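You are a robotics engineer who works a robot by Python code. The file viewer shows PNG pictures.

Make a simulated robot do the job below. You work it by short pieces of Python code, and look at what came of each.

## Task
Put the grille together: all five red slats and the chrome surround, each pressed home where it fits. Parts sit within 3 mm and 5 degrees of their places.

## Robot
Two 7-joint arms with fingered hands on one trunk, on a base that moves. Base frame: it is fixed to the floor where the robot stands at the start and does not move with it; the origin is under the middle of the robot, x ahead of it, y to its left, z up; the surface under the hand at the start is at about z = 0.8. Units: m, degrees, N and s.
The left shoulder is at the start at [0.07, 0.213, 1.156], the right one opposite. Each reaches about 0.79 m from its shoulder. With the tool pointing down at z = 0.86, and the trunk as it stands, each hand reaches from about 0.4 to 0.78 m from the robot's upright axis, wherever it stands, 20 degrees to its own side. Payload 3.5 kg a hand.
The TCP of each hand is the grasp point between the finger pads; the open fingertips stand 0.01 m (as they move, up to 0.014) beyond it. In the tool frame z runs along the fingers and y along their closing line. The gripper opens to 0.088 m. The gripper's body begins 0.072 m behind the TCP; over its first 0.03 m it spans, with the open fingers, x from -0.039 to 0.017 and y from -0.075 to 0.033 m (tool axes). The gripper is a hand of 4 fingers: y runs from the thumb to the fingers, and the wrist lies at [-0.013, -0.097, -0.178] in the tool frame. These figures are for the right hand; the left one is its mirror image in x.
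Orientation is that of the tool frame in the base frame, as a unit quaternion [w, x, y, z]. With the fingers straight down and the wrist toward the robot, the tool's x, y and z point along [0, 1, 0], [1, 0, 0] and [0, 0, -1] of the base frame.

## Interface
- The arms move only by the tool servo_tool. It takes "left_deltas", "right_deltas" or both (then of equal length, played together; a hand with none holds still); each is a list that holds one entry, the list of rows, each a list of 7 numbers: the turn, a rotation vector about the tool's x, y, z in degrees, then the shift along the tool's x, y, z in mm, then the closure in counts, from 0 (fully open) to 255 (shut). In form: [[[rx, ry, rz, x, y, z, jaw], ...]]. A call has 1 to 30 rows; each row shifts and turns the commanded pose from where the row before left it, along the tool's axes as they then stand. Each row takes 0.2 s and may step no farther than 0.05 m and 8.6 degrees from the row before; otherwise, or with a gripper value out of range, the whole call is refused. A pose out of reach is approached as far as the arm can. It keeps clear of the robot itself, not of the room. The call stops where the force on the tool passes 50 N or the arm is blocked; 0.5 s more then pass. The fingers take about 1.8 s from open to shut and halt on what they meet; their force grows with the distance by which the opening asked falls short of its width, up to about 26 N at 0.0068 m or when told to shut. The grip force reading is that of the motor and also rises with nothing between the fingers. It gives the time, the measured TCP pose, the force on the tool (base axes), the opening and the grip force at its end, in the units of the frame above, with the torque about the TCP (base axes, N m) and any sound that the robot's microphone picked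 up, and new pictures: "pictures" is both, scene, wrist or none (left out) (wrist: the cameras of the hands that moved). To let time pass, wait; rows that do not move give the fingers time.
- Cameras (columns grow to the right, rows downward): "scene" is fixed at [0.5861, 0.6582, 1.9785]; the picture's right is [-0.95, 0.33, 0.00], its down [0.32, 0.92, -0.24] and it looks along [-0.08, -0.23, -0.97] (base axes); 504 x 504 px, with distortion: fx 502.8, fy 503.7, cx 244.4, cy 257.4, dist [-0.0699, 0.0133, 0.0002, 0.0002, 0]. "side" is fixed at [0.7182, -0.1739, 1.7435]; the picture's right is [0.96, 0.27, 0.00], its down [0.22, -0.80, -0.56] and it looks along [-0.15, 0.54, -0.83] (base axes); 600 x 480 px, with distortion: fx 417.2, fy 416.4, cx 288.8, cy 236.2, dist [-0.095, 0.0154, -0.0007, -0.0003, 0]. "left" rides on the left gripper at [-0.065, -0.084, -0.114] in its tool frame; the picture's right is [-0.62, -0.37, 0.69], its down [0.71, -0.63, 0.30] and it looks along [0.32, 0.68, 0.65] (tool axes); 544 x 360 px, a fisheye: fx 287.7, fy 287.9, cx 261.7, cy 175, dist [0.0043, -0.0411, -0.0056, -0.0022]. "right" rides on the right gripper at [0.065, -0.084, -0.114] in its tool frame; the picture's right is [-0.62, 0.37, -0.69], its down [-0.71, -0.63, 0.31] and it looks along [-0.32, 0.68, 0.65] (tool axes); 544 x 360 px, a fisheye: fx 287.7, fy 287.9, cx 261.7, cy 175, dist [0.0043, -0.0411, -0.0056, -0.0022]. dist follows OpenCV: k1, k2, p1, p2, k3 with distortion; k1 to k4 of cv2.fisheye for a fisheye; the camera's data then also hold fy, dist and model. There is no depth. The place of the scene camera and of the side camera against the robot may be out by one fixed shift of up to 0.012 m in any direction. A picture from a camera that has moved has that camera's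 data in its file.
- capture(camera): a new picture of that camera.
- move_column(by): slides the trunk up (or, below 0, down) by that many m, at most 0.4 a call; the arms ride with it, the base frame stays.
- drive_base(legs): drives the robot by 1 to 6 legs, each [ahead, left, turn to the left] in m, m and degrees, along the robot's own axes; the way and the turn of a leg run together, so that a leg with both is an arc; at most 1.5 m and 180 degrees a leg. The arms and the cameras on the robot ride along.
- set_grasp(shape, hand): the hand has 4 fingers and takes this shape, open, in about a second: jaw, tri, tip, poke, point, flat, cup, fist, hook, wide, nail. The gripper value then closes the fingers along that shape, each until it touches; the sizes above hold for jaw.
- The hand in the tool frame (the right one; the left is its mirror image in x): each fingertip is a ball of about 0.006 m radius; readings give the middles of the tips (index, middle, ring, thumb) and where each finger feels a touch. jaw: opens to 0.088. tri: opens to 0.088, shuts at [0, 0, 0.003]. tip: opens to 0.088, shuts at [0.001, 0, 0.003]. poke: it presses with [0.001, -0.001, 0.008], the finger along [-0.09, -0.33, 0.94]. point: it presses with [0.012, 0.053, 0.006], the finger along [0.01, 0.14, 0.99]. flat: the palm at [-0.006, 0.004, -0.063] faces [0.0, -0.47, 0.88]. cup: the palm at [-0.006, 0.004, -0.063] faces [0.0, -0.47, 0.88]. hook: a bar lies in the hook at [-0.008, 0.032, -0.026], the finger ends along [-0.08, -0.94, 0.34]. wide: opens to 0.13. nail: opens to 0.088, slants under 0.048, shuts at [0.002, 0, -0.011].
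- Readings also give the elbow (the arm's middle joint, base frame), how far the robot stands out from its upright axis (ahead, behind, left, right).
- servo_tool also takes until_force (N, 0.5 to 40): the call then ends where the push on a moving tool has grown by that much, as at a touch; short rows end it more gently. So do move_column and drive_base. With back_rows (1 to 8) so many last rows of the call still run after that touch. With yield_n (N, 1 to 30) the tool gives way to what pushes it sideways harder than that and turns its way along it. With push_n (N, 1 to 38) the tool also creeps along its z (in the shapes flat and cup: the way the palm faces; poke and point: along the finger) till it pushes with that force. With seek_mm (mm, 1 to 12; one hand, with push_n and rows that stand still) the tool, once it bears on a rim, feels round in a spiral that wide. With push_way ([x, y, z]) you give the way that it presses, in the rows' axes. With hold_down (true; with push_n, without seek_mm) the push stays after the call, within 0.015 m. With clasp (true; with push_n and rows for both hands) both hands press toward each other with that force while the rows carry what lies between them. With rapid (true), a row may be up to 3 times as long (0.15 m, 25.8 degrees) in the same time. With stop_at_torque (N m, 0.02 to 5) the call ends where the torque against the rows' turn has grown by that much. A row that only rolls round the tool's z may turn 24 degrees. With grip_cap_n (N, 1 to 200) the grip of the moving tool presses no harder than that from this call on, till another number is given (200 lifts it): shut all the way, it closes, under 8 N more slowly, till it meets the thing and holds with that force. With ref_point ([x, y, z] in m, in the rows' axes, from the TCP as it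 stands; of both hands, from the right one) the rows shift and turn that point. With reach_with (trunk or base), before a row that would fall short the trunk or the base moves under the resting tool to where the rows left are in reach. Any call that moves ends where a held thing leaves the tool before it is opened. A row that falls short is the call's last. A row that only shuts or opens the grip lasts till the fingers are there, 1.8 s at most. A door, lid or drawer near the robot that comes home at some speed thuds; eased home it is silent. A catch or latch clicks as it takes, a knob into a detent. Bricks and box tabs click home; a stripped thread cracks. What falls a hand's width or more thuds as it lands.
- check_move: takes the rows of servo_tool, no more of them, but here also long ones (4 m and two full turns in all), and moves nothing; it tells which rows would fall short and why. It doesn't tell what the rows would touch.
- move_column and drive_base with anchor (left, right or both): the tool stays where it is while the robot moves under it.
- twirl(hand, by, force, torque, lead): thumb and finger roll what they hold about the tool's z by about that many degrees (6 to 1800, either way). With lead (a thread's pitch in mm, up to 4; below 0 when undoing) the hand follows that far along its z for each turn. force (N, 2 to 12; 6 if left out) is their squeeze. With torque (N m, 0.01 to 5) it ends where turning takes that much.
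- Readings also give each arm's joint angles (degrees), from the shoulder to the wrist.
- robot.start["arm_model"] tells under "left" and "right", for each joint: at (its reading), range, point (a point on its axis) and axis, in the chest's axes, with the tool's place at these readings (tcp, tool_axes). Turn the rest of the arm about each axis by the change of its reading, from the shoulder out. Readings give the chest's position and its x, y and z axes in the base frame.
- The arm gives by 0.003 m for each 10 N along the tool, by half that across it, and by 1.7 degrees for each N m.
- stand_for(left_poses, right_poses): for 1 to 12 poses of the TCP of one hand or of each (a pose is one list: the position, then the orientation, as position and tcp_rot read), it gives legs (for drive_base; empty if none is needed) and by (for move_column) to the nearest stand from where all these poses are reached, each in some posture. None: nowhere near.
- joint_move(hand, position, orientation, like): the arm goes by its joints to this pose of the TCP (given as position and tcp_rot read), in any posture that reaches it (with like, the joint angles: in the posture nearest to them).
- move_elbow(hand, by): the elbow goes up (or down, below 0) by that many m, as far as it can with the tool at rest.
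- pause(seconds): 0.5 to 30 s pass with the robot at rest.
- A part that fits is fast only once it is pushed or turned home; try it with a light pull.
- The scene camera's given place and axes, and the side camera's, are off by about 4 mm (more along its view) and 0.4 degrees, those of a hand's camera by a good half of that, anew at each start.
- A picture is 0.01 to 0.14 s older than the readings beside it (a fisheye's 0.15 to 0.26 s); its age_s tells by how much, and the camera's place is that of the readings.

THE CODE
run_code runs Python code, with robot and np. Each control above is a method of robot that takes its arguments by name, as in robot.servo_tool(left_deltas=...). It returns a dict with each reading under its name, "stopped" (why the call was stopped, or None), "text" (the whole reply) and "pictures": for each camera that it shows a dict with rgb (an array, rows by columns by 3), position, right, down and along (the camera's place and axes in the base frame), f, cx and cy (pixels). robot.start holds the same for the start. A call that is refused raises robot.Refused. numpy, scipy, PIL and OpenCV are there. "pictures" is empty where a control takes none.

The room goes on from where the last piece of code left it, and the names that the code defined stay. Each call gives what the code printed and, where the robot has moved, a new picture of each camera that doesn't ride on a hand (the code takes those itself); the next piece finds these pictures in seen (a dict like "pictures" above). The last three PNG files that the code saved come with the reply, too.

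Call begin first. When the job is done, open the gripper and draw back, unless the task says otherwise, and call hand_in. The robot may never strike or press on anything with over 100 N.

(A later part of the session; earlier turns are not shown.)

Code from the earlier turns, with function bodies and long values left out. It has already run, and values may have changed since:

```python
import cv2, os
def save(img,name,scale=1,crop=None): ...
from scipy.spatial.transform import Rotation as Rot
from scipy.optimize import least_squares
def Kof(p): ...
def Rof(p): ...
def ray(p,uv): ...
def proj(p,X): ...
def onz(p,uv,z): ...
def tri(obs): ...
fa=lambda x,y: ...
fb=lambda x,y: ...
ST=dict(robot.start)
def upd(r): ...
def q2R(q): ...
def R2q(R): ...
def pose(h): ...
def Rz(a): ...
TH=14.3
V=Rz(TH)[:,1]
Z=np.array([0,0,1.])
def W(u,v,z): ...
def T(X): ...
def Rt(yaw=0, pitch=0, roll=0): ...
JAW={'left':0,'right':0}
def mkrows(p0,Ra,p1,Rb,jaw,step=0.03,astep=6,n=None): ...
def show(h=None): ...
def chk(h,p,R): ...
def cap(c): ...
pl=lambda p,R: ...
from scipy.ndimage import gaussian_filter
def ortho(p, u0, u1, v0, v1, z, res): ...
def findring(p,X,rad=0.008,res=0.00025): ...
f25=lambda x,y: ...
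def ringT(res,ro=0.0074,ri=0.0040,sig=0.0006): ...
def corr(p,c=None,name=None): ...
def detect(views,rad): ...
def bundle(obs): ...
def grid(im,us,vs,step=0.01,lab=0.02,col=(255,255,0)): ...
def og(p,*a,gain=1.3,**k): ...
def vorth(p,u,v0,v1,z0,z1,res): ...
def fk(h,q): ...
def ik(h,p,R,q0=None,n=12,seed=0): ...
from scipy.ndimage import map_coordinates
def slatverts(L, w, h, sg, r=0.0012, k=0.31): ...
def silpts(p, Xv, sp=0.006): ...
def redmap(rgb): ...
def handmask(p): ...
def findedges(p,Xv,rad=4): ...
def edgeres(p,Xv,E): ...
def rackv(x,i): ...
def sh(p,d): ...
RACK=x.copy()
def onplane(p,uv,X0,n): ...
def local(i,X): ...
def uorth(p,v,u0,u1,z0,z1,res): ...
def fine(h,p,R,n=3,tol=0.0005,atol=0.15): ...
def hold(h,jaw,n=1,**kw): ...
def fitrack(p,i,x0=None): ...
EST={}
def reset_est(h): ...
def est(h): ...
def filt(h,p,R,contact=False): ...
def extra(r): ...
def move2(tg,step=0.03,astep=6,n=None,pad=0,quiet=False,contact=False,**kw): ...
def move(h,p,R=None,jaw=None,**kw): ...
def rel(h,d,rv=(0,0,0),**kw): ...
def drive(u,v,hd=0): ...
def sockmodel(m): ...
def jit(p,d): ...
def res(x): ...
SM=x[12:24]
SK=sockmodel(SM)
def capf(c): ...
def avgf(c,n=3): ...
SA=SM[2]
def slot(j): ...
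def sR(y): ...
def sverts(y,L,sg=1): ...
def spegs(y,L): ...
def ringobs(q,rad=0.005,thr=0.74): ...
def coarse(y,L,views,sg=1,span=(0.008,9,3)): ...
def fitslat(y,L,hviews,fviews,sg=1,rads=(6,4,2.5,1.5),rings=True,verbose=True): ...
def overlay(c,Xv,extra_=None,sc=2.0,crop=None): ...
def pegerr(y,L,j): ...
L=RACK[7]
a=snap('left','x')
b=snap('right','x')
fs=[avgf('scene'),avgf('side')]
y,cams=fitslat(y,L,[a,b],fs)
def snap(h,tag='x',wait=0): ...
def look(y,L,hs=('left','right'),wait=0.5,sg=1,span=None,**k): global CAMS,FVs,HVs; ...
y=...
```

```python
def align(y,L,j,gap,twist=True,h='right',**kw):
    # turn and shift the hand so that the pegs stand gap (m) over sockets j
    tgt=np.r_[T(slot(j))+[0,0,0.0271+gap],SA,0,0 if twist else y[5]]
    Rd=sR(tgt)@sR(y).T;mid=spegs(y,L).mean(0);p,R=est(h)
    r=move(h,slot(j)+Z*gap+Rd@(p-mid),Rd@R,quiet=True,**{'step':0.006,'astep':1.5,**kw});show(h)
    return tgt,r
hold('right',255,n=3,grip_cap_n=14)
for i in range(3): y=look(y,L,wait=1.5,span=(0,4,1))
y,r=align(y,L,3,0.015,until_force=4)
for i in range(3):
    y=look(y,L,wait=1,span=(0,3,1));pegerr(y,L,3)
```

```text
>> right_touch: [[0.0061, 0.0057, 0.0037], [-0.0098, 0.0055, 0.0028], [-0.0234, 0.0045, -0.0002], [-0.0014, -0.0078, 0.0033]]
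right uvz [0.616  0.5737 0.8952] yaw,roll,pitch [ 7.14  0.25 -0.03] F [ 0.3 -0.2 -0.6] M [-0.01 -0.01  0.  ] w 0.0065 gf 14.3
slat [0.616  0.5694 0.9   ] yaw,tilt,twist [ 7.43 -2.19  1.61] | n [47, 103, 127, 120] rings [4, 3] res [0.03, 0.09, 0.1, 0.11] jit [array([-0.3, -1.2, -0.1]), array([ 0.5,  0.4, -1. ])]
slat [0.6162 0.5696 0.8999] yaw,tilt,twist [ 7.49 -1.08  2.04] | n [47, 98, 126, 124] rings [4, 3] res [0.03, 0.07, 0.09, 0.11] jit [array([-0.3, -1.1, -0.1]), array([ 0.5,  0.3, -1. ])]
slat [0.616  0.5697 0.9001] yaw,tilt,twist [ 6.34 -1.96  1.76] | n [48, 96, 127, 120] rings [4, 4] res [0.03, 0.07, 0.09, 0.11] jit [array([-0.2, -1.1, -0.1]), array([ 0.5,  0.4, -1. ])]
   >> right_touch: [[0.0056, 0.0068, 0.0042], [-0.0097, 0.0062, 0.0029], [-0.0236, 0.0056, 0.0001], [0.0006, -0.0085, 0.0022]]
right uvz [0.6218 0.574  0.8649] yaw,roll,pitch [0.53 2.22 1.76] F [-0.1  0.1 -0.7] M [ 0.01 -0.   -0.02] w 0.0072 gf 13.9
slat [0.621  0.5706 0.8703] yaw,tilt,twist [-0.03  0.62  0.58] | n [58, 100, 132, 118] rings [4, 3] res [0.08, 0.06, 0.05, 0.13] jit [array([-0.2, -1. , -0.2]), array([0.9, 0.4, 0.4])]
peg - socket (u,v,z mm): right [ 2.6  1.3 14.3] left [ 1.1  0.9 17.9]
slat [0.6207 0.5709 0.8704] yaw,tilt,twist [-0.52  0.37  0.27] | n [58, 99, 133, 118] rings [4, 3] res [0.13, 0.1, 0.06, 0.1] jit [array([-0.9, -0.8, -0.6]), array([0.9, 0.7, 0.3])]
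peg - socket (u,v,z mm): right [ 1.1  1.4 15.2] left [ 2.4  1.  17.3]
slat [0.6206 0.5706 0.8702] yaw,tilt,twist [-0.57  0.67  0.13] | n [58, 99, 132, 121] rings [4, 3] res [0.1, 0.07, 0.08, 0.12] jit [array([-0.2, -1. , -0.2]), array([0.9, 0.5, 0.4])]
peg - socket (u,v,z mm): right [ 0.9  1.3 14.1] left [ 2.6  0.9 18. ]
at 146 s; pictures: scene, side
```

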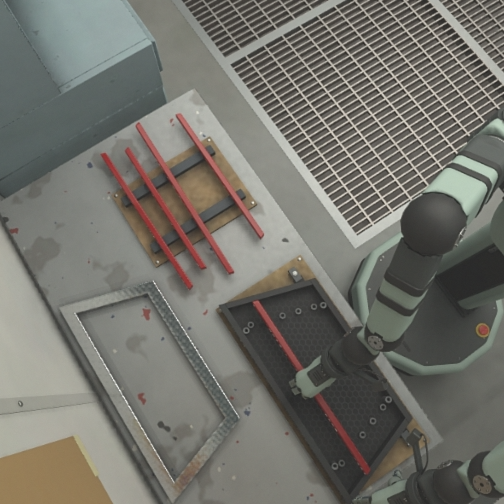

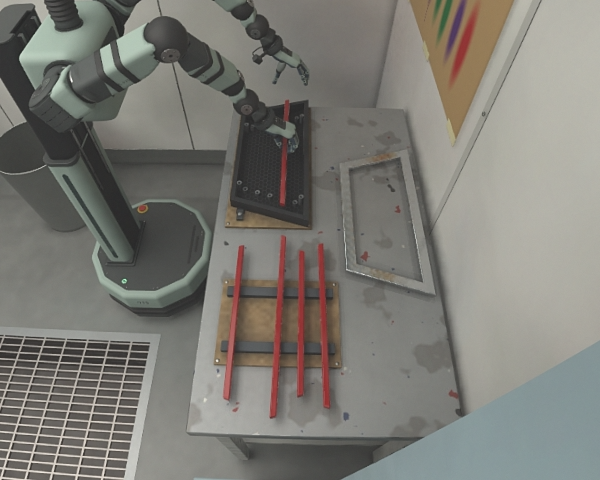

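```python
y,r=align(y,L,3,0.003,until_force=4)
y=look(y,L,wait=0.5,span=(0,2,1));pegerr(y,L,3)
y,r=align(y,L,3,-0.005,twist=False,step=0.003,until_force=3)
y=look(y,L,wait=0.5,span=(0,2,1));pegerr(y,L,3);show('right')
save(np.vstack([overlay(c,sverts(y,L),spegs(y,L)) for c in CAMS[:2]]),'a.png')
```

```text
>> right_touch: [[0.0064, 0.0064, 0.0046], [-0.0102, 0.006, 0.0029], [-0.0228, 0.0049, -0.0001], [0.0005, -0.0084, 0.0027]]
right uvz [0.62   0.5721 0.854 ] yaw,roll,pitch [0.67 1.24 1.8 ] F [ 0.2  0.4 -0.4] M [0.01 0.01 0.03] w 0.0072 gf 14.3
slat [0.6193 0.5693 0.8576] yaw,tilt,twist [-0.55 -0.04  0.12] | n [59, 95, 132, 120] rings [4, 1] res [0.11, 0.06, 0.05, 0.1] jit [array([-0.2, -1. , -0.4]), array([ 1.6, -0.1, -1.1])]
peg - socket (u,v,z mm): right [-0.3 -0.3  3.6] left [ 1.2 -0.7  3.4]
   >> right_touch: [[0.0047, 0.0061, 0.004], [-0.0086, 0.0046, 0.0032], [-0.0228, 0.0051, -0.0004], [-0.0004, -0.009, 0.0022]]
   >> stopped in row 3 (right hand): the force on the tool changed by as much as was asked; the commanded pose now lies on the row's line, as far along as the tool got
STOPPED stopped in row 3 (right hand): the force on the tool changed by as much as was asked; the commanded pose now lies on the row's line, as far along as the tool got
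right uvz [0.6201 0.5724 0.8484] yaw,roll,pitch [1.09 1.48 1.75] F [-1.6  2.1 -0.6] M [ 0.03  0.04 -0.03] w 0.0065 gf 14.0
slat [0.6191 0.5692 0.8534] yaw,tilt,twist [-0.38 -0.36  2.46] | n [59, 96, 133, 114] rings [4, 1] res [0.07, 0.05, 0.06, 0.14] jit [array([-0.3, -0.7, -0.4]), array([ 0.7,  0.7, -0.9])]
peg - socket (u,v,z mm): right [-1.1 -0.6  0.3] left [-0.6 -1.  -1.8]
right uvz [0.6202 0.5723 0.8484] yaw,roll,pitch [1.09 1.48 1.75] F [-1.9  1.1 -0.2] M [ 0.01  0.06 -0.03] w 0.0065 gf 13.9
at 150 s; pictures: scene, side, a.png
```

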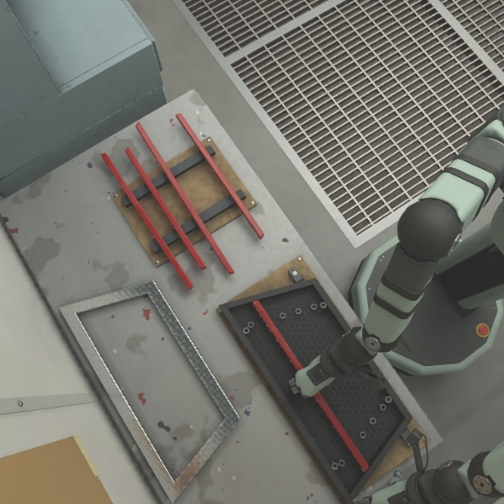

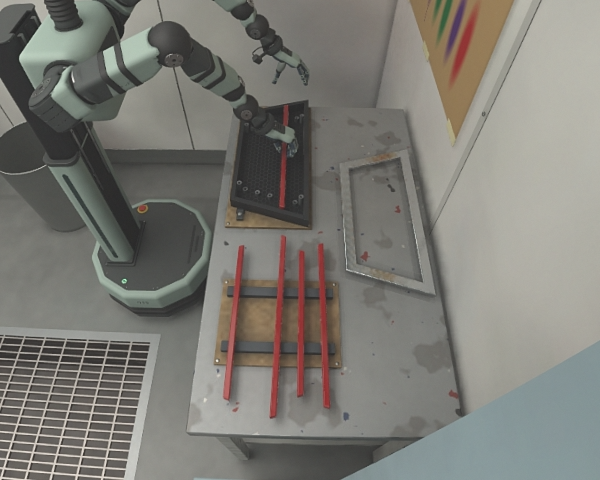

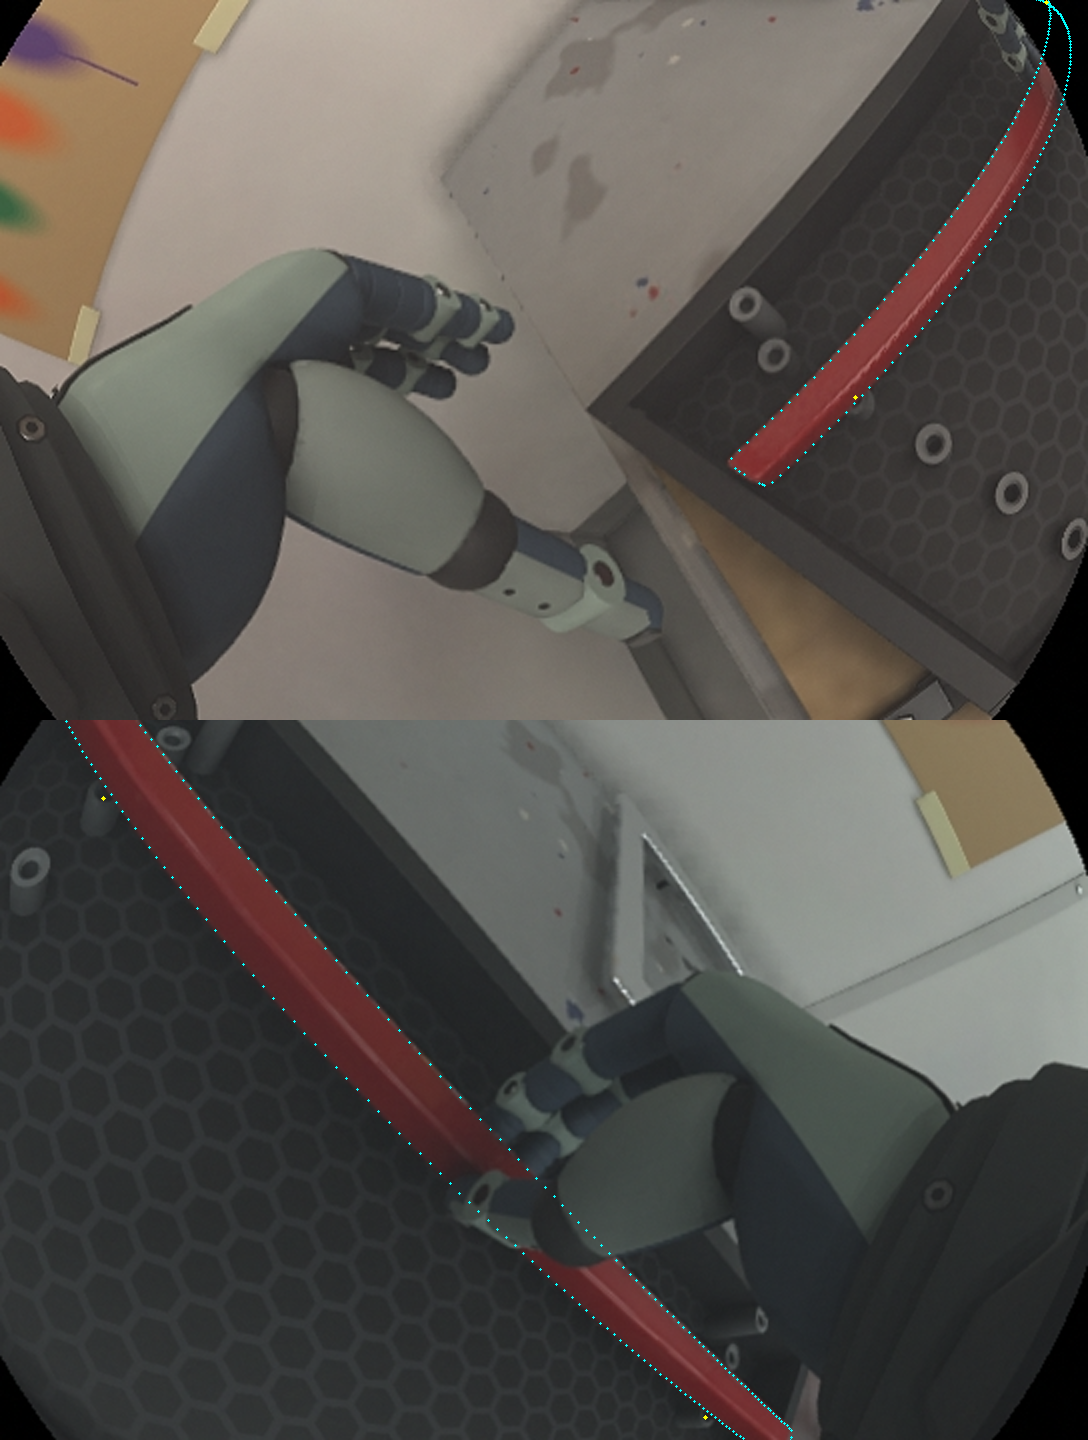

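```python
def extra(r):
    keys=('time_s','left_','right_','trunk','robot x','stands out','chest','left joints allow','right joints allow')
    for l in r['text'].split('\n'):
        if l.strip() and not l.startswith(keys): print('   >>',l)
def F(h): return T(ST[h+'_ft_force'])
rel('right',(-0.6,0.6,0),pad=3,contact=True)
for i in range(6):
    f=F('right');r=rel('right',(np.clip(f[0]*0.15,-.5,.5),np.clip(f[1]*0.15,-.5,.5),-1.5),pad=3,contact=True)
    y=look(y,L,wait=0,rads=(4,2.5,1.5),verbose=False);print(y[3:].round(2),end=' ');pegerr(y,L,3)
    if F('right')[2]>6: break
```

```text
right uvz [0.6188 0.5723 0.8483] yaw,roll,pitch [1.09 1.46 1.91] F [ 0.3 -0.6 -0.2] M [-0.01  0.01  0.01] w 0.0065 gf 13.5
right uvz [0.6191 0.5722 0.8478] yaw,roll,pitch [0.93 1.62 1.93] F [-0.6  0.1  2.1] M [-0.01  0.03 -0.01] w 0.0071 gf 14.1
[-0.36 -0.3   2.17] peg - socket (u,v,z mm): right [-1.2 -0.2  0.6] left [-0.7 -0.6 -1.1]
right uvz [0.6201 0.5717 0.8485] yaw,roll,pitch [0.93 1.46 1.91] F [-0.1  0.1  3.1] M [-0.    0.03 -0.02] w 0.0072 gf 14.4
[-0.37 -0.45  2.14] peg - socket (u,v,z mm): right [-1.2  0.1  0.1] left [-0.7 -0.3 -2.5]
right uvz [0.6188 0.5722 0.8471] yaw,roll,pitch [1.   1.46 1.91] F [ 0.3 -0.5  4.1] M [-0.01  0.01 -0.02] w 0.0072 gf 13.4
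[-0.38 -0.46  2.09] peg - socket (u,v,z mm): right [-1.2  0.1 -0.5] left [-0.7 -0.3 -3.2]
right uvz [0.62   0.5738 0.8459] yaw,roll,pitch [0.84 1.51 2.16] F [-1.2  0.3  6.1] M [ 0.    0.02 -0.02] w 0.0069 gf 14.6
[-0.37 -0.63  2.3 ] peg - socket (u,v,z mm): right [-1.3  0.2 -1. ] left [-0.8 -0.2 -4.7]
at 155 s; pictures: scene, side
```

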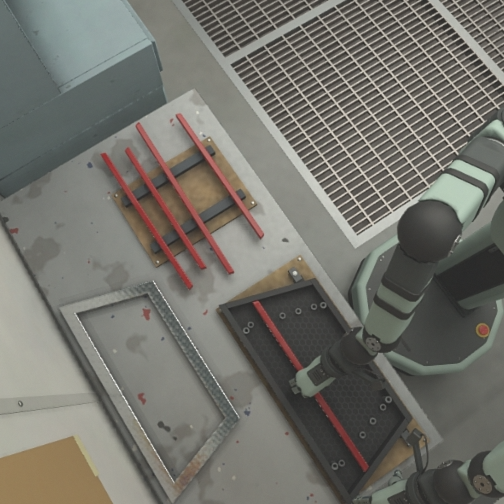

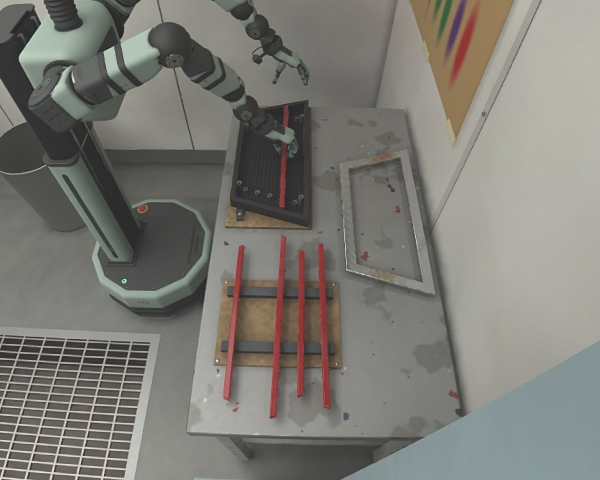

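```python
hold('right',255,n=2,grip_cap_n=26)
for i in range(7):
    f=F('right');r=rel('right',(np.clip(f[0]*0.15,-.5,.5),np.clip(f[1]*0.15,-.5,.5),-1.5),pad=3,contact=True)
    y=look(y,L,wait=0,rads=(4,2.5,1.5),verbose=False);print(y[2].round(4),y[3:].round(2),end=' ');pegerr(y,L,3)
    if F('right')[2]>14: break
print(ST['right_fingertips'])
```

```text
right uvz [0.6194 0.573  0.8447] yaw,roll,pitch [0.93 1.53 2.  ] F [-0.3  0.3  5.5] M [0.01 0.03 0.04] w 0.0065 gf 26.5
right uvz [0.6197 0.5728 0.8445] yaw,roll,pitch [0.93 1.62 1.93] F [-2.6 -0.2  6.9] M [-0.01  0.01  0.04] w 0.0065 gf 25.8
0.8496 [-0.37 -0.38  4.22] peg - socket (u,v,z mm): right [-1.   0.2 -3.3] left [-0.5 -0.2 -5.5]
right uvz [0.6195 0.5727 0.844 ] yaw,roll,pitch [0.93 1.53 2.  ] F [0.4 0.3 9.5] M [-0.03  0.02  0.02] w 0.0065 gf 26.1
0.8493 [-0.39 -0.36  4.05] peg - socket (u,v,z mm): right [-1.3  0.2 -3.7] left [-0.7 -0.2 -5.8]
right uvz [0.6202 0.5719 0.8444] yaw,roll,pitch [0.93 1.6  2.1 ] F [-3.   0.  10.9] M [-0.01  0.08  0.03] w 0.0065 gf 26.3
0.8486 [-0.37 -0.28  4.58] peg - socket (u,v,z mm): right [-1.   0.1 -4.6] left [-0.5 -0.3 -6.2]
  (off the aim by [ 1.3281 -1.0229  7.5   ] mm 0.5 deg)
right uvz [0.62   0.5719 0.8439] yaw,roll,pitch [0.94 1.58 2.26] F [-2.1 -0.1 12.6] M [0.02 0.04 0.07] w 0.0065 gf 25.5
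0.8485 [-0.37 -0.36  4.12] peg - socket (u,v,z mm): right [-1.   0.2 -4.6] left [-0.6 -0.2 -6.6]
  (off the aim by [ 1.4491 -0.5481  7.6   ] mm 0.5 deg)
right uvz [0.6198 0.5724 0.8425] yaw,roll,pitch [0.94 1.58 2.26] F [-2.7  0.7 15.9] M [-0.01  0.07  0.07] w 0.0066 gf 25.9
0.8476 [-0.38 -0.28  4.18] peg - socket (u,v,z mm): right [-1.2  0.2 -5.7] left [-0.6 -0.2 -7.3]
[[0.0051, 0.0089, 0.0039], [-0.0078, 0.0084, 0.0026], [-0.0213, 0.0106, 0.0003], [0.0005, -0.0109, 0.0024]]
at 160 s; pictures: scene, side
```

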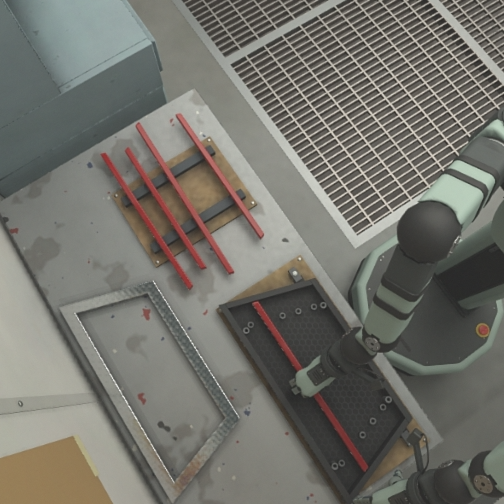

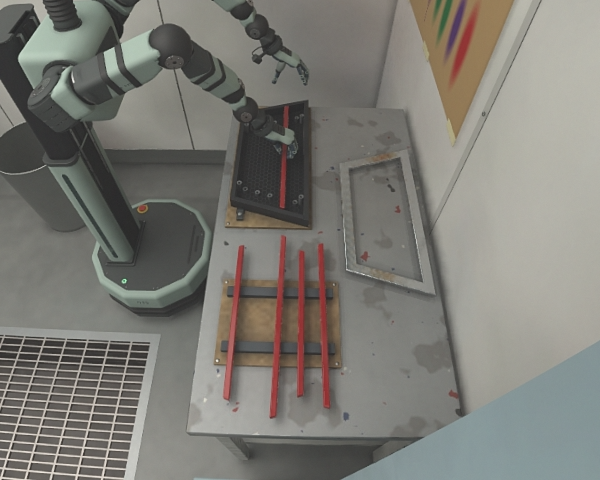

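```python
def unload(h,n=4,tol=1.2,zt=1.0):
    for i in range(n):
        f=F(h)-np.array([0,0,zt])
        if np.abs(f).max()<tol: break
        rel(h,np.clip(f*np.array([.15,.15,.33]),-6,6),pad=3,contact=True,quiet=True)
    show(h)
unload('right')
hold('right',190,n=3)
reset_est('right')
rel('right',(0,0,45),step=0.01,until_force=6)
y=look(y,L,wait=0.3,rads=(4,2.5,1.5));pegerr(y,L,3)
save(np.vstack([overlay(c,sverts(y,L),spegs(y,L)) for c in CAMS[:2]]),'a.png')
```

```text
right uvz [0.6195 0.5721 0.8425] yaw,roll,pitch [1.26 1.69 2.03] F [1.7 1.  2.4] M [-0.01 -0.05  0.1 ] w 0.0059 gf 25.6
right uvz [0.618  0.5719 0.8415] yaw,roll,pitch [0.93 1.55 1.84] F [0.3 0.3 1.4] M [-0.01  0.02  0.  ] w 0.0243 gf 0.1
right uvz [0.6175 0.5733 0.8874] yaw,roll,pitch [1.   1.62 1.93] F [-0.   0.2 -0.5] M [ 0.02  0.03 -0.05] w 0.0243 gf 0.0
Traceback (most recent call last):
  File "code32", line 12, in <module>
    y=look(y,L,wait=0.3,rads=(4,2.5,1.5));pegerr(y,L,3)
  File "code27", line 8, in look
    if wait: upd(robot.pause(seconds=wait))
                 ~~~~~~~~~~~^^^^^^^^^^^^^^
Refused: 0.3 is not a number from 0.5 to 30
at 168 s; pictures: scene, side
```

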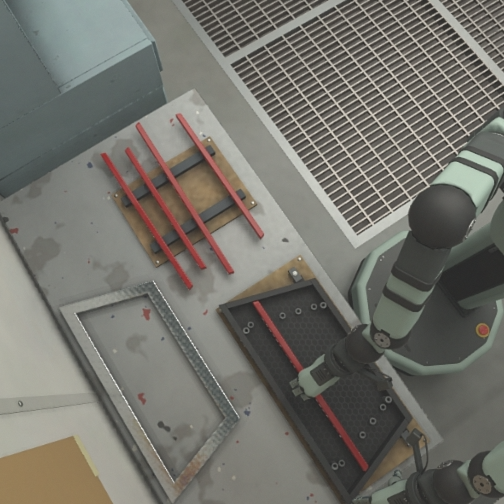

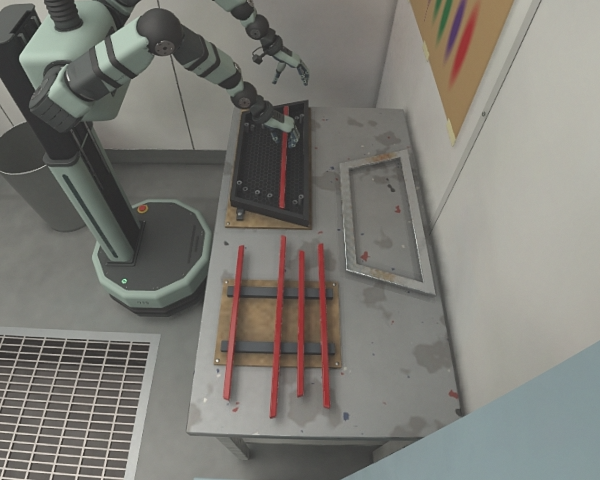

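```python
y=look(y,L,wait=0.5,rads=(4,2.5,1.5));pegerr(y,L,3)
rel('right',(0,-100,25))
for h in('left','right'):
    r=upd(robot.set_grasp(shape='poke',hand=h));extra(r);JAW[h]=0;print(ST[h+'_fingertips'],ST[h+'_grip_width'])
def poketcp(h,X,R):
    t=np.array([0.001 if h=='right' else -0.001,-0.001,0.008]);return X-R@t
Rp_=Rt(0)
move2({'right':(poketcp('right',SK[4]+Z*0.05,Rp_),Rp_),'left':(poketcp('left',SK[11]+Z*0.05,Rp_),Rp_)})
y=look(y,L,wait=0.5,rads=(4,2.5,1.5));pegerr(y,L,3)
ims=[]
for c,h in zip(CAMS[:2],('left','right')):
    p,R=pose(h);ims.append(overlay(c,sverts(y,L),[p+R@np.array(t) for t in ST[h+'_fingertips']]));print(ST[h+'_fingertips'])
save(np.vstack(ims),'a.png')
```

```text
slat [0.6186 0.5699 0.8478] yaw,tilt,twist [-0.4  -0.16  1.93] | n [60, 111, 132, 118] rings [4, 4] res [0.03, 0.06, 0.05, 0.17] jit [array([-0.5,  0.3, -0.7]), array([-0. , -0.2, -0.4])]
peg - socket (u,v,z mm): right [-1.5  0.2 -5.9] left [-0.8 -0.2 -6.8]
right uvz [0.6163 0.472  0.9101] yaw,roll,pitch [0.84 1.55 1.84] F [0.7 0.4 0.1] M [-0.   -0.02  0.02] w 0.0243 gf 0.1
[[-0.0009, 0.0058, 0.0044], [0.0081, -0.003, -0.037], [0.0204, -0.006, -0.0419], [-0.0104, 0.0021, -0.032]] 0.0
[[0.0014, 0.0054, 0.0037], [-0.0081, -0.0028, -0.0379], [-0.0211, -0.0065, -0.0418], [0.0083, 0.0018, -0.0318]] 0.0
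right uvz [0.6204 0.401  0.8866] yaw,roll,pitch [0.08 0.16 0.02] F [-0.8  0.3 -0.9] M [ 0.02 -0.01  0.04] w 0.0 gf 0.0
left uvz [0.6213 0.7384 0.8869] yaw,roll,pitch [ 0.08 -0.14 -0.18] F [-0.2 -0.8  0.5] M [-0.   -0.01  0.  ] w 0.0 gf 0.1
slat [0.6187 0.5701 0.8476] yaw,tilt,twist [-0.39 -0.18  1.91] | n [76, 80, 109, 108] rings [5, 6] res [0.04, 0.03, 0.07, 0.18] jit [array([ 0.7,  0.4, -0.5]), array([ 1. ,  0.5, -0.6])]
peg - socket (u,v,z mm): right [-1.4  0.4 -6. ] left [-0.7  0.  -7. ]
[[-0.0021, -0.0011, 0.0015], [0.008, -0.0037, -0.0403], [0.0204, -0.0061, -0.045], [-0.0049, -0.0029, -0.0335]]
[[0.0021, 0.0007, 0.0034], [-0.0083, -0.0031, -0.0386], [-0.0205, -0.0059, -0.0463], [0.0055, -0.0024, -0.035]]
at 175 s; pictures: scene, side, a.png
```

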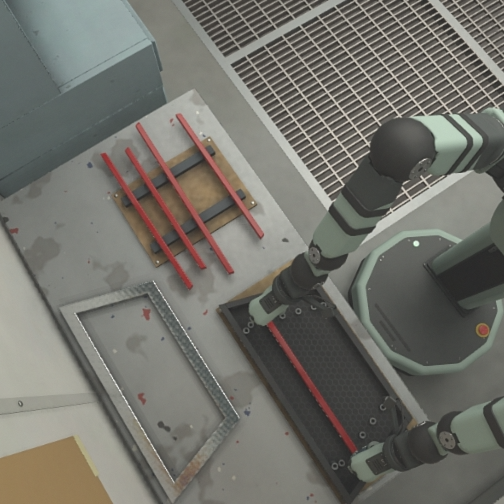

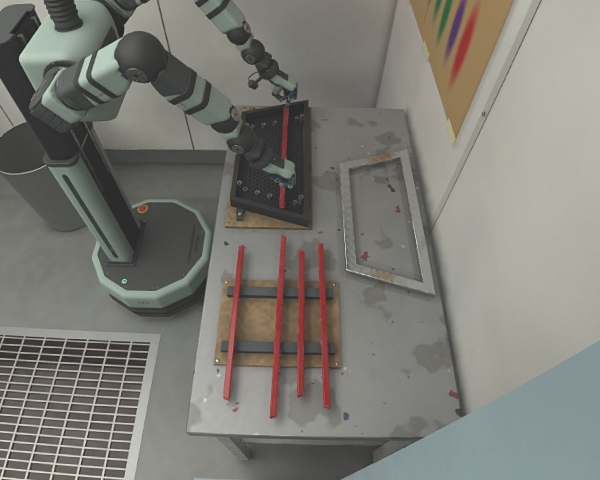

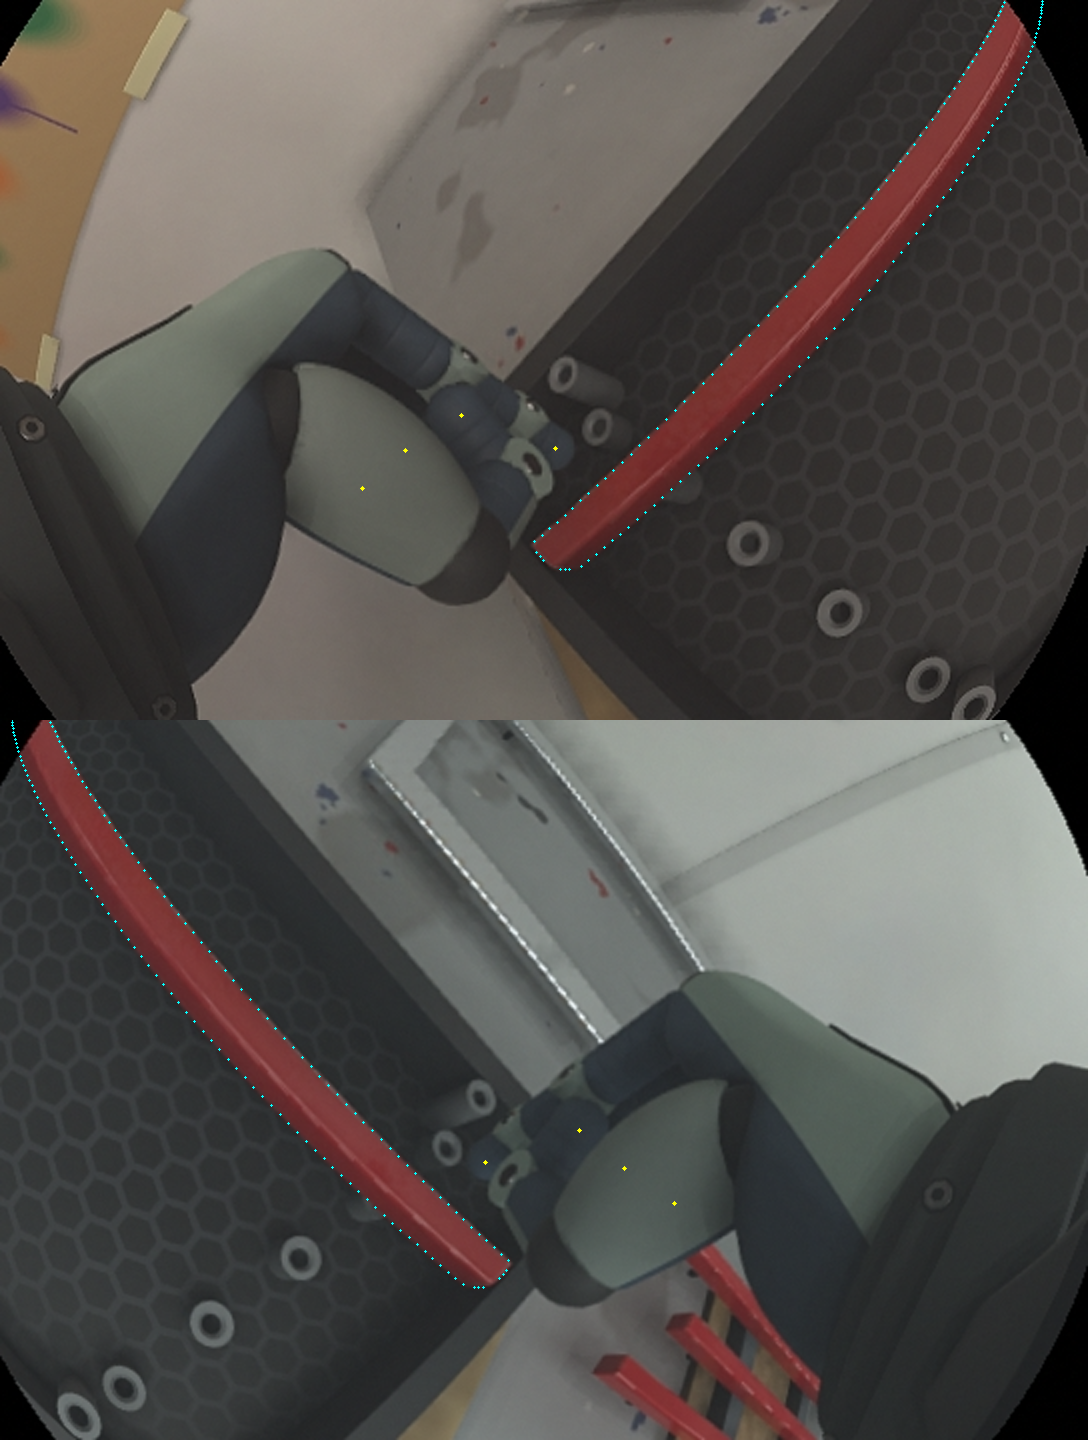

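```python
def sync():
    for p,c in zip(HVs,CAMS):
        q=corr(p);Rj=Rof(c).T@Rof(q);h=p['hand']
        EST[h]['p']=c['position']-Rj@(q['position']-p['tcp']);EST[h]['P']=0.0004**2
sync()
TIP={'left':np.array([-0.002,-0.0005,0.0025]),'right':np.array([0.002,0.0,0.003])}
def overpegs(y,L,clear):
    top=np.array([[0,-(L/2-0.0467),0],[0,L/2-0.0467,0]])@sR(y).T+W(*y[:3])
    return {h:(top[i]+Z*(0.006+clear)-Rp_@TIP[h],Rp_) for i,h in enumerate(('right','left'))}
move2(overpegs(y,L,0.004),step=0.008,until_force=5)
y=look(y,L,wait=0.5,rads=(4,2.5,1.5));sync();print({h:T(EST[h]['p']) for h in EST})
move2(overpegs(y,L,0.0),step=0.002,pad=3,contact=True)
def rel2(d,**kw): return move2({h:(est(h)[0]+Rz(TH)@np.array(v,float)/1000,None) for h,v in d.items()},**kw)
def filt(h,p,R,contact=False):
    e=EST[h];d=np.linalg.norm(p-e['p']);a=np.degrees(Rot.from_matrix(e['R'].T@R).magnitude())
    e['P']+=(0.005*d)**2+0.00015**2+(a*2e-5)**2;e['Q']+=0.02**2+(0.003*a)**2+(0.3*d)**2
    pm,Rm=pose(h)
    if contact or d+a*1e-3<1e-4: e['p']=p;e['R']=R;return
    if np.linalg.norm(pm-p)>0.008 or np.degrees(Rot.from_matrix(R.T@Rm).magnitude())>1.5:
        print('  (off the aim by',T(pm-p)*1000,'mm',np.degrees(Rot.from_matrix(R.T@Rm).magnitude()).round(1),'deg)');reset_est(h);return
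    k=e['P']/(e['P']+0.0011**2);e['P']*=1-k;e['p']=p+k*(pm-p)
    k=e['Q']/(e['Q']+0.2**2);e['Q']*=1-k;e['R']=R@Rot.from_rotvec(k*Rot.from_matrix(R.T@Rm).as_rotvec()).as_matrix()
for i in range(8):
    d={h:(np.clip(F(h)[0]*0.1,-.5,.5),np.clip(F(h)[1]*0.1,-.5,.5),-2 if F(h)[2]<18 else 0) for h in('left','right')}
    if all(v[2]==0 for v in d.values()): break
    r=rel2(d,pad=3,contact=True,quiet=True)
    y=look(y,L,wait=0,rads=(4,2.5,1.5),verbose=False);print(F('right').round(1),F('left').round(1),y[5].round(1),ST['right_fingertips'][0],ST['left_fingertips'][0],end=' ');pegerr(y,L,3)
print(r['text'])
```

```text
right uvz [0.6155 0.4013 0.8589] yaw,roll,pitch [ 0.08  0.09 -0.07] F [0.1 0.4 1. ] M [-0.01 -0.01 -0.01] w 0.0 gf 0.0
left uvz [0.6213 0.7407 0.8591] yaw,roll,pitch [ 0.24 -0.14 -0.18] F [-0.2 -0.4 -0.4] M [ 0.01 -0.01 -0.01] w 0.0 gf 0.1
slat [0.6184 0.5768 0.8476] yaw,tilt,twist [-0.36 -0.1   0.8 ] | n [58, 61, 106, 95] rings [3, 4] res [0.07, 0.05, 0.03, 0.14] jit [array([-1.4, -0.1, -1.1]), array([-0. ,  0.6, -1. ])]
{'left': array([0.6197, 0.7406, 0.858 ]), 'right': array([0.6156, 0.4018, 0.8583])}
right uvz [0.6186 0.4072 0.861 ] yaw,roll,pitch [0.08 0.07 0.09] F [ 0.7 -0.4  0.1] M [ 0.    0.02 -0.02] w 0.0 gf 0.1
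left uvz [0.6195 0.7434 0.8571] yaw,roll,pitch [ 0.08 -0.14 -0.18] F [-0.9  1.   0.5] M [ 0.01 -0.02  0.  ] w 0.0 gf 0.1
[0.  0.5 0.5] [ 0.7  0.2 -0.7] 0.8 [0.0021, 0.0007, 0.0034] [-0.0021, -0.0011, 0.0015] peg - socket (u,v,z mm): right [-1.   6.9 -6.2] left [-0.6  6.5 -6.8]
[ 0.2 -0.4  0.7] [-1.1  0.1  4.9] 1.0 [0.0021, 0.0007, 0.0034] [-0.0021, -0.0011, 0.0015] peg - socket (u,v,z mm): right [-1.   6.7 -6.3] left [-0.5  6.3 -7. ]
[ 0.7 -0.3  2.4] [-0.4 -0.5  5.1] 4.6 [0.0021, 0.0007, 0.0034] [-0.0023, -0.0002, 0.0028] peg - socket (u,v,z mm): right [-1.   7.1 -6.7] left [-0.7  6.7 -8.2]
[ 1.1 -1.1  5.2] [-1.8  0.8  5.8] 7.2 [0.0021, 0.0007, 0.0034] [-0.0019, 0.0015, 0.0035] peg - socket (u,v,z mm): right [-1.8  6.5 -6.3] left [ -1.5   6.  -10.4]
[ 0.8 -1.6  5.5] [-1.2  0.3  9.8] 8.4 [0.0018, 0.0, 0.0014] [-0.0014, 0.0023, 0.0032] peg - socket (u,v,z mm): right [-2.4  6.8 -7.1] left [ -2.1   6.4 -10.4]
   >> heard: snap
[ 0.2 -2.   5.6] [ 0.8  0.1 10.9] 7.4 [0.0023, -0.0013, 0.0022] [-0.0024, -0.0003, 0.002] peg - socket (u,v,z mm): right [-2.7  7.8 -8.8] left [ -2.2   7.4 -10.6]
[-1.3 -3.2  9.6] [ 3.4  0.3 12. ] 6.7 [0.0023, -0.0013, 0.0022] [-0.0016, -0.0018, 0.0016] peg - socket (u,v,z mm): right [-2.8  7.6 -9.3] left [ -2.4   7.2 -10.5]
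[-1.6 -4.6 14.3] [ 4.8  0.4 11.7] 8.4 [0.0023, -0.0013, 0.0022] [-0.0046, -0.0076, -0.0017] peg - socket (u,v,z mm): right [-3.4  7.1 -8.5] left [-3.1  6.7 -9.7]
time_s: 188.1
left_position: [0.4214, 0.8752, 0.8491]
left_tcp_rot: [0.004, 0.612, 0.791, 0.005]
left_ft_force: [4.5, 1.6, 11.7]
left_mean force: [5.32, 2.51, 12.47]
left_moment: [-0.07, 0.03, 0.05]
left_grip_width: 0.0
left_grip_force: 0.2
left_shape: poke
left_fingertips: [[-0.0046, -0.0076, -0.0017], [0.008, -0.0037, -0.0403], [0.0204, -0.0061, -0.045], [-0.0049, -0.0029, -0.0335]]
left_touch: [[-0.0068, -0.0056, 0.0065], -, -, -]
left_joint angles: [120.2, -10.3, 5.3, 94.0, 6.6, 11.5, 10.7]
left_elbow: [0.1708, 0.8425, 1.2775]
right_position: [0.4993, 0.5474, 0.8509]
right_tcp_rot: [0.003, 0.614, 0.79, 0.004]
right_ft_force: [-0.4, -4.8, 14.3]
right_mean force: [-0.88, -4.18, 13.0]
right_moment: [0.0, 0.03, 0.03]
right_grip_width: 0.0
right_grip_force: 0.1
right_shape: poke
right_fingertips: [[0.0023, -0.0013, 0.0022], [-0.0083, -0.0031, -0.0386], [-0.0205, -0.0059, -0.0463], [0.0047, -0.002, -0.0349]]
right_touch: [[0.0036, 0.0015, 0.0075], -, -, -]
right_joint angles: [120.9, 11.6, 10.3, 98.2, 9.6, 14.8, -9.8]
right_elbow: [0.276, 0.4351, 1.2812]
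left joints allow a turn about the tool's z of: [110.0, -60.0]
right joints allow a turn about the tool's z of: [90.0, -120.0]
trunk travel left (down, up): [-0.719, 0.121]
robot x, y, heading: [-0.115, 0.6061, 14.9]
stands out: [0.622, 0.265, 0.274, 0.327]
chest position: [-0.1137, 0.6064, 1.1571]
chest axes: [[0.9666, 0.2562, -0.0011], [-0.2562, 0.9666, 0.0007], [0.0012, -0.0004, 1.0]]
at 188 s; pictures: scene, side
```

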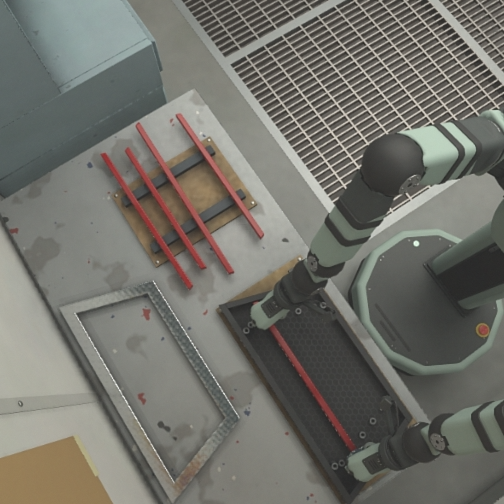

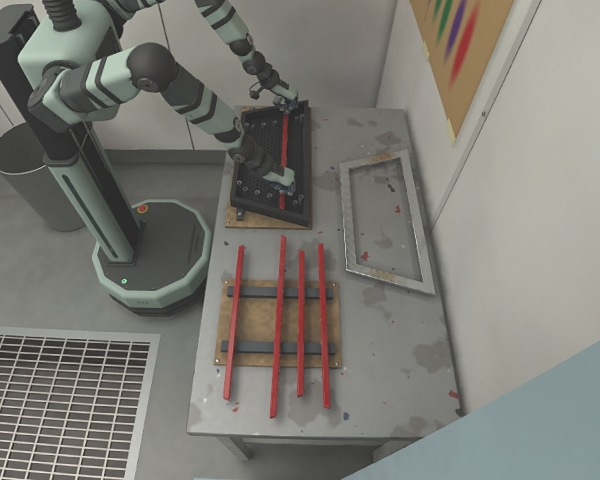

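```python
rel2({'left':(0,0,15),'right':(0,0,15)},step=0.004,contact=True)
move2({'right':(W(0.57,0.37,0.89),Rt(0,20)),'left':(W(0.57,0.77,0.89),Rt(0,20))})
y=np.r_[T(slot(3))+[0,0,0.0146],SA,0,0]
y=look(y,L,wait=0.5,rads=(4,2.5,1.5));pegerr(y,L,3)
def sideview(c,s,half=0.035,gain=2.2):
    q=T(SK[s]);im,zs,vs=vorth(c,q[0]-0.0065,q[1]-half,q[1]+half,0.805,0.865,0.0001);return grid(np.clip(im*gain,0,255).astype(np.uint8),zs,vs,step=0.005,lab=0.01)
save(np.hstack([sideview(CAMS[0],11),sideview(CAMS[1],4)]),'b.png')
save(np.vstack([overlay(c,sverts(y,L),None) for c in CAMS[:2]]),'a.png')
```

```text
left uvz [0.6214 0.7435 0.8563] yaw,roll,pitch [ 0.24  0.09 -0.07] F [-0.1 -0.1 -0.1] M [-0.01 -0.01  0.  ] w 0.0 gf 0.1
right uvz [0.6183 0.4059 0.8595] yaw,roll,pitch [-0.01 -0.02  0.16] F [-0.5 -0.1 -0.6] M [-0.02  0.    0.02] w 0.0 gf 0.0
right uvz [0.5696 0.3705 0.8948] yaw,roll,pitch [-0.12 -0.03 20.02] F [0.3 0.3 0.9] M [ 0.   -0.02 -0.02] w 0.0 gf 0.0
left uvz [0.5716 0.7665 0.8912] yaw,roll,pitch [ 0.26  0.23 20.05] F [ 0.2 -0.1  0.8] M [ 0.01 -0.    0.01] w 0.0 gf 0.1
slat [0.6181 0.5698 0.8434] yaw,tilt,twist [-0.39 -0.06 -1.17] | n [73, 74, 153, 149] rings [3, 4] res [0.11, 0.09, 0.06, 0.08] jit [array([-0.1, -1.2, -0.7]), array([ 0.5, -0.1, -1.3])]
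peg - socket (u,v,z mm): right [ -0.4   0.2 -10.5] left [  0.2  -0.2 -10.9]
at 192 s; pictures: scene, side, b.png, a.png
```

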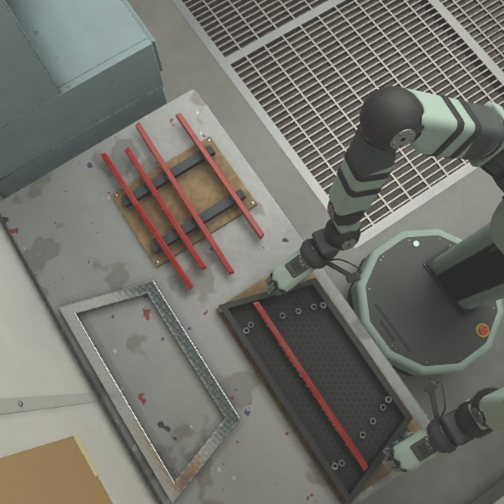

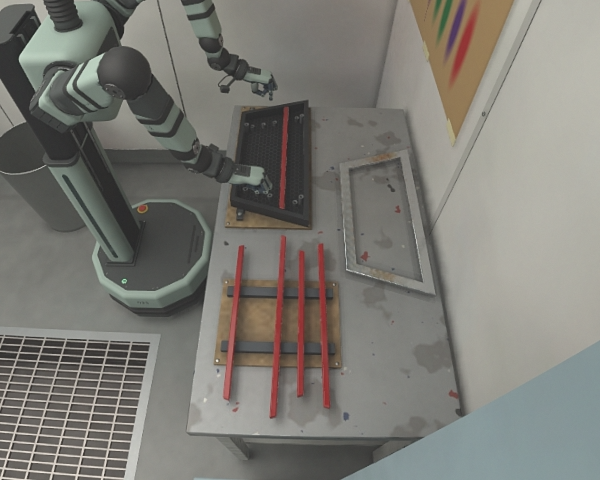

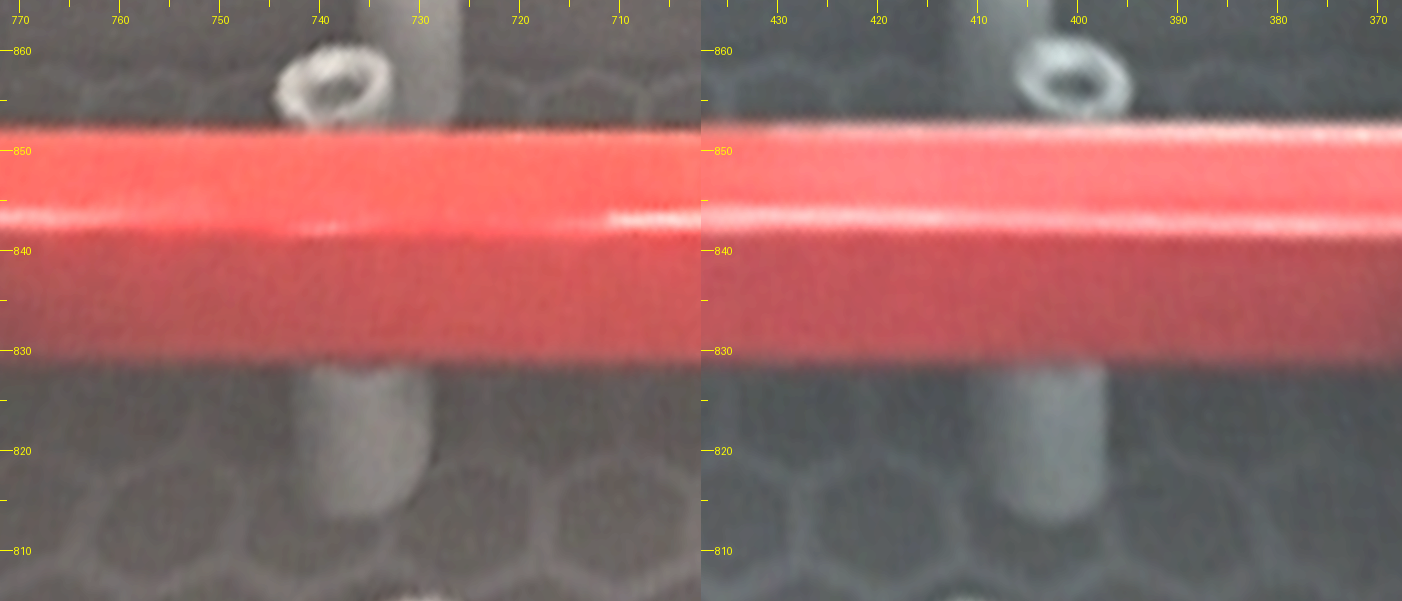

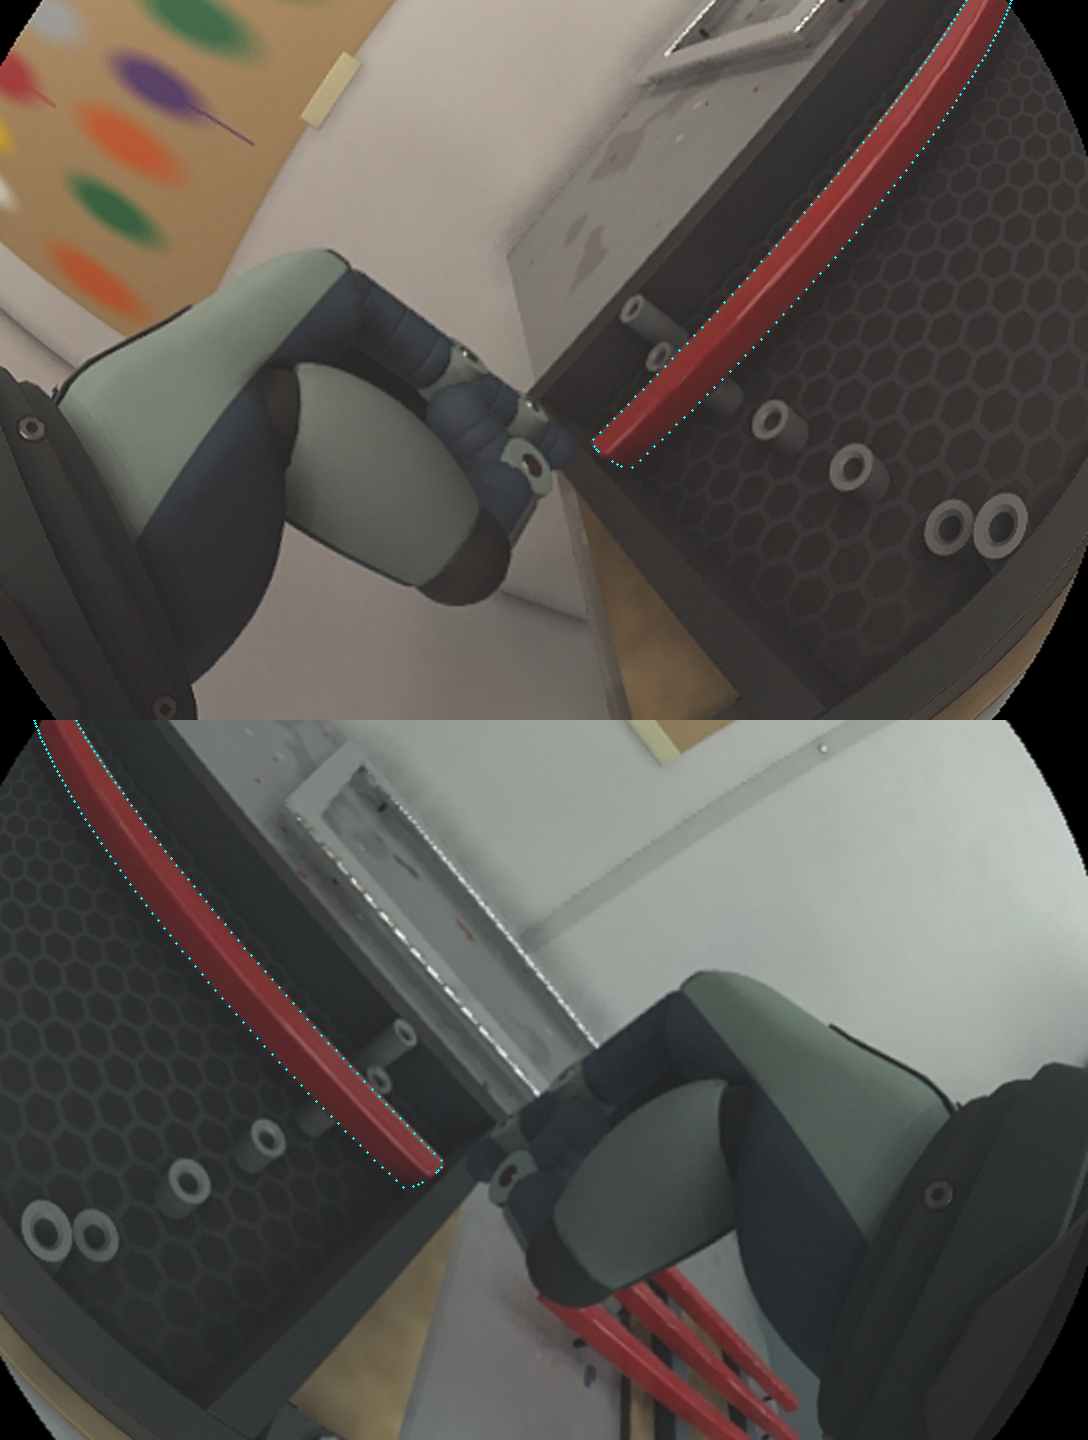

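```python
move2({'right':(W(0.60,0.50,0.92),Rt(0)),'left':(W(0.63,0.80,0.925),Rt(0))})
r=upd(robot.set_grasp(shape='jaw',hand='left'));r=upd(robot.set_grasp(shape='tri',hand='right'));JAW['left']=0
hold('right',190,n=3);print(ST['right_fingertips'])
move('right',W(0.6181,0.572,0.87),Rt(SA))
y=look(y,L,wait=0.5,rads=(4,2.5,1.5));sync();print(T(est('right')[0]),ST['right_fingertips'])
save(overlay(CAMS[1],sverts(y,L)),'a.png')
```

```text
right uvz [0.5992 0.497  0.9202] yaw,roll,pitch [-0.08 -0.16 -0.02] F [-0.8  0.4  0.6] M [-0.   -0.01 -0.01] w 0.0 gf 0.0
left uvz [0.6307 0.8003 0.9267] yaw,roll,pitch [-0.01 -0.16 -0.02] F [ 0.2 -0.3 -0.8] M [0.   0.   0.03] w 0.0 gf 0.0
right uvz [0.5995 0.4983 0.9199] yaw,roll,pitch [-0.08 -0.16 -0.02] F [-0.4  0.2 -0.6] M [-0.03  0.01  0.01] w 0.0224 gf 0.0
[[0.0073, 0.0173, 0.0026], [-0.0074, 0.0165, 0.0029], [-0.0205, -0.0059, -0.0463], [0.0002, -0.018, 0.0018]]
right uvz [0.6193 0.5759 0.8726] yaw,roll,pitch [-0.08 -0.16 -0.02] F [ 0.2 -1.  -0.2] M [-0.02 -0.    0.  ] w 0.0224 gf 0.1
slat [0.6185 0.5698 0.8439] yaw,tilt,twist [-0.39 -0.12  1.22] | n [61, 111, 131, 107] rings [4, 3] res [0.04, 0.05, 0.03, 0.12] jit [array([-0.3,  0.4, -0.7]), array([ 0.1, -0.1, -0.2])]
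[0.6202 0.5753 0.8719] [[0.0073, 0.0173, 0.0026], [-0.0074, 0.0165, 0.0029], [-0.0205, -0.0059, -0.0463], [0.0002, -0.018, 0.0018]]
at 201 s; pictures: scene, side, a.png
```

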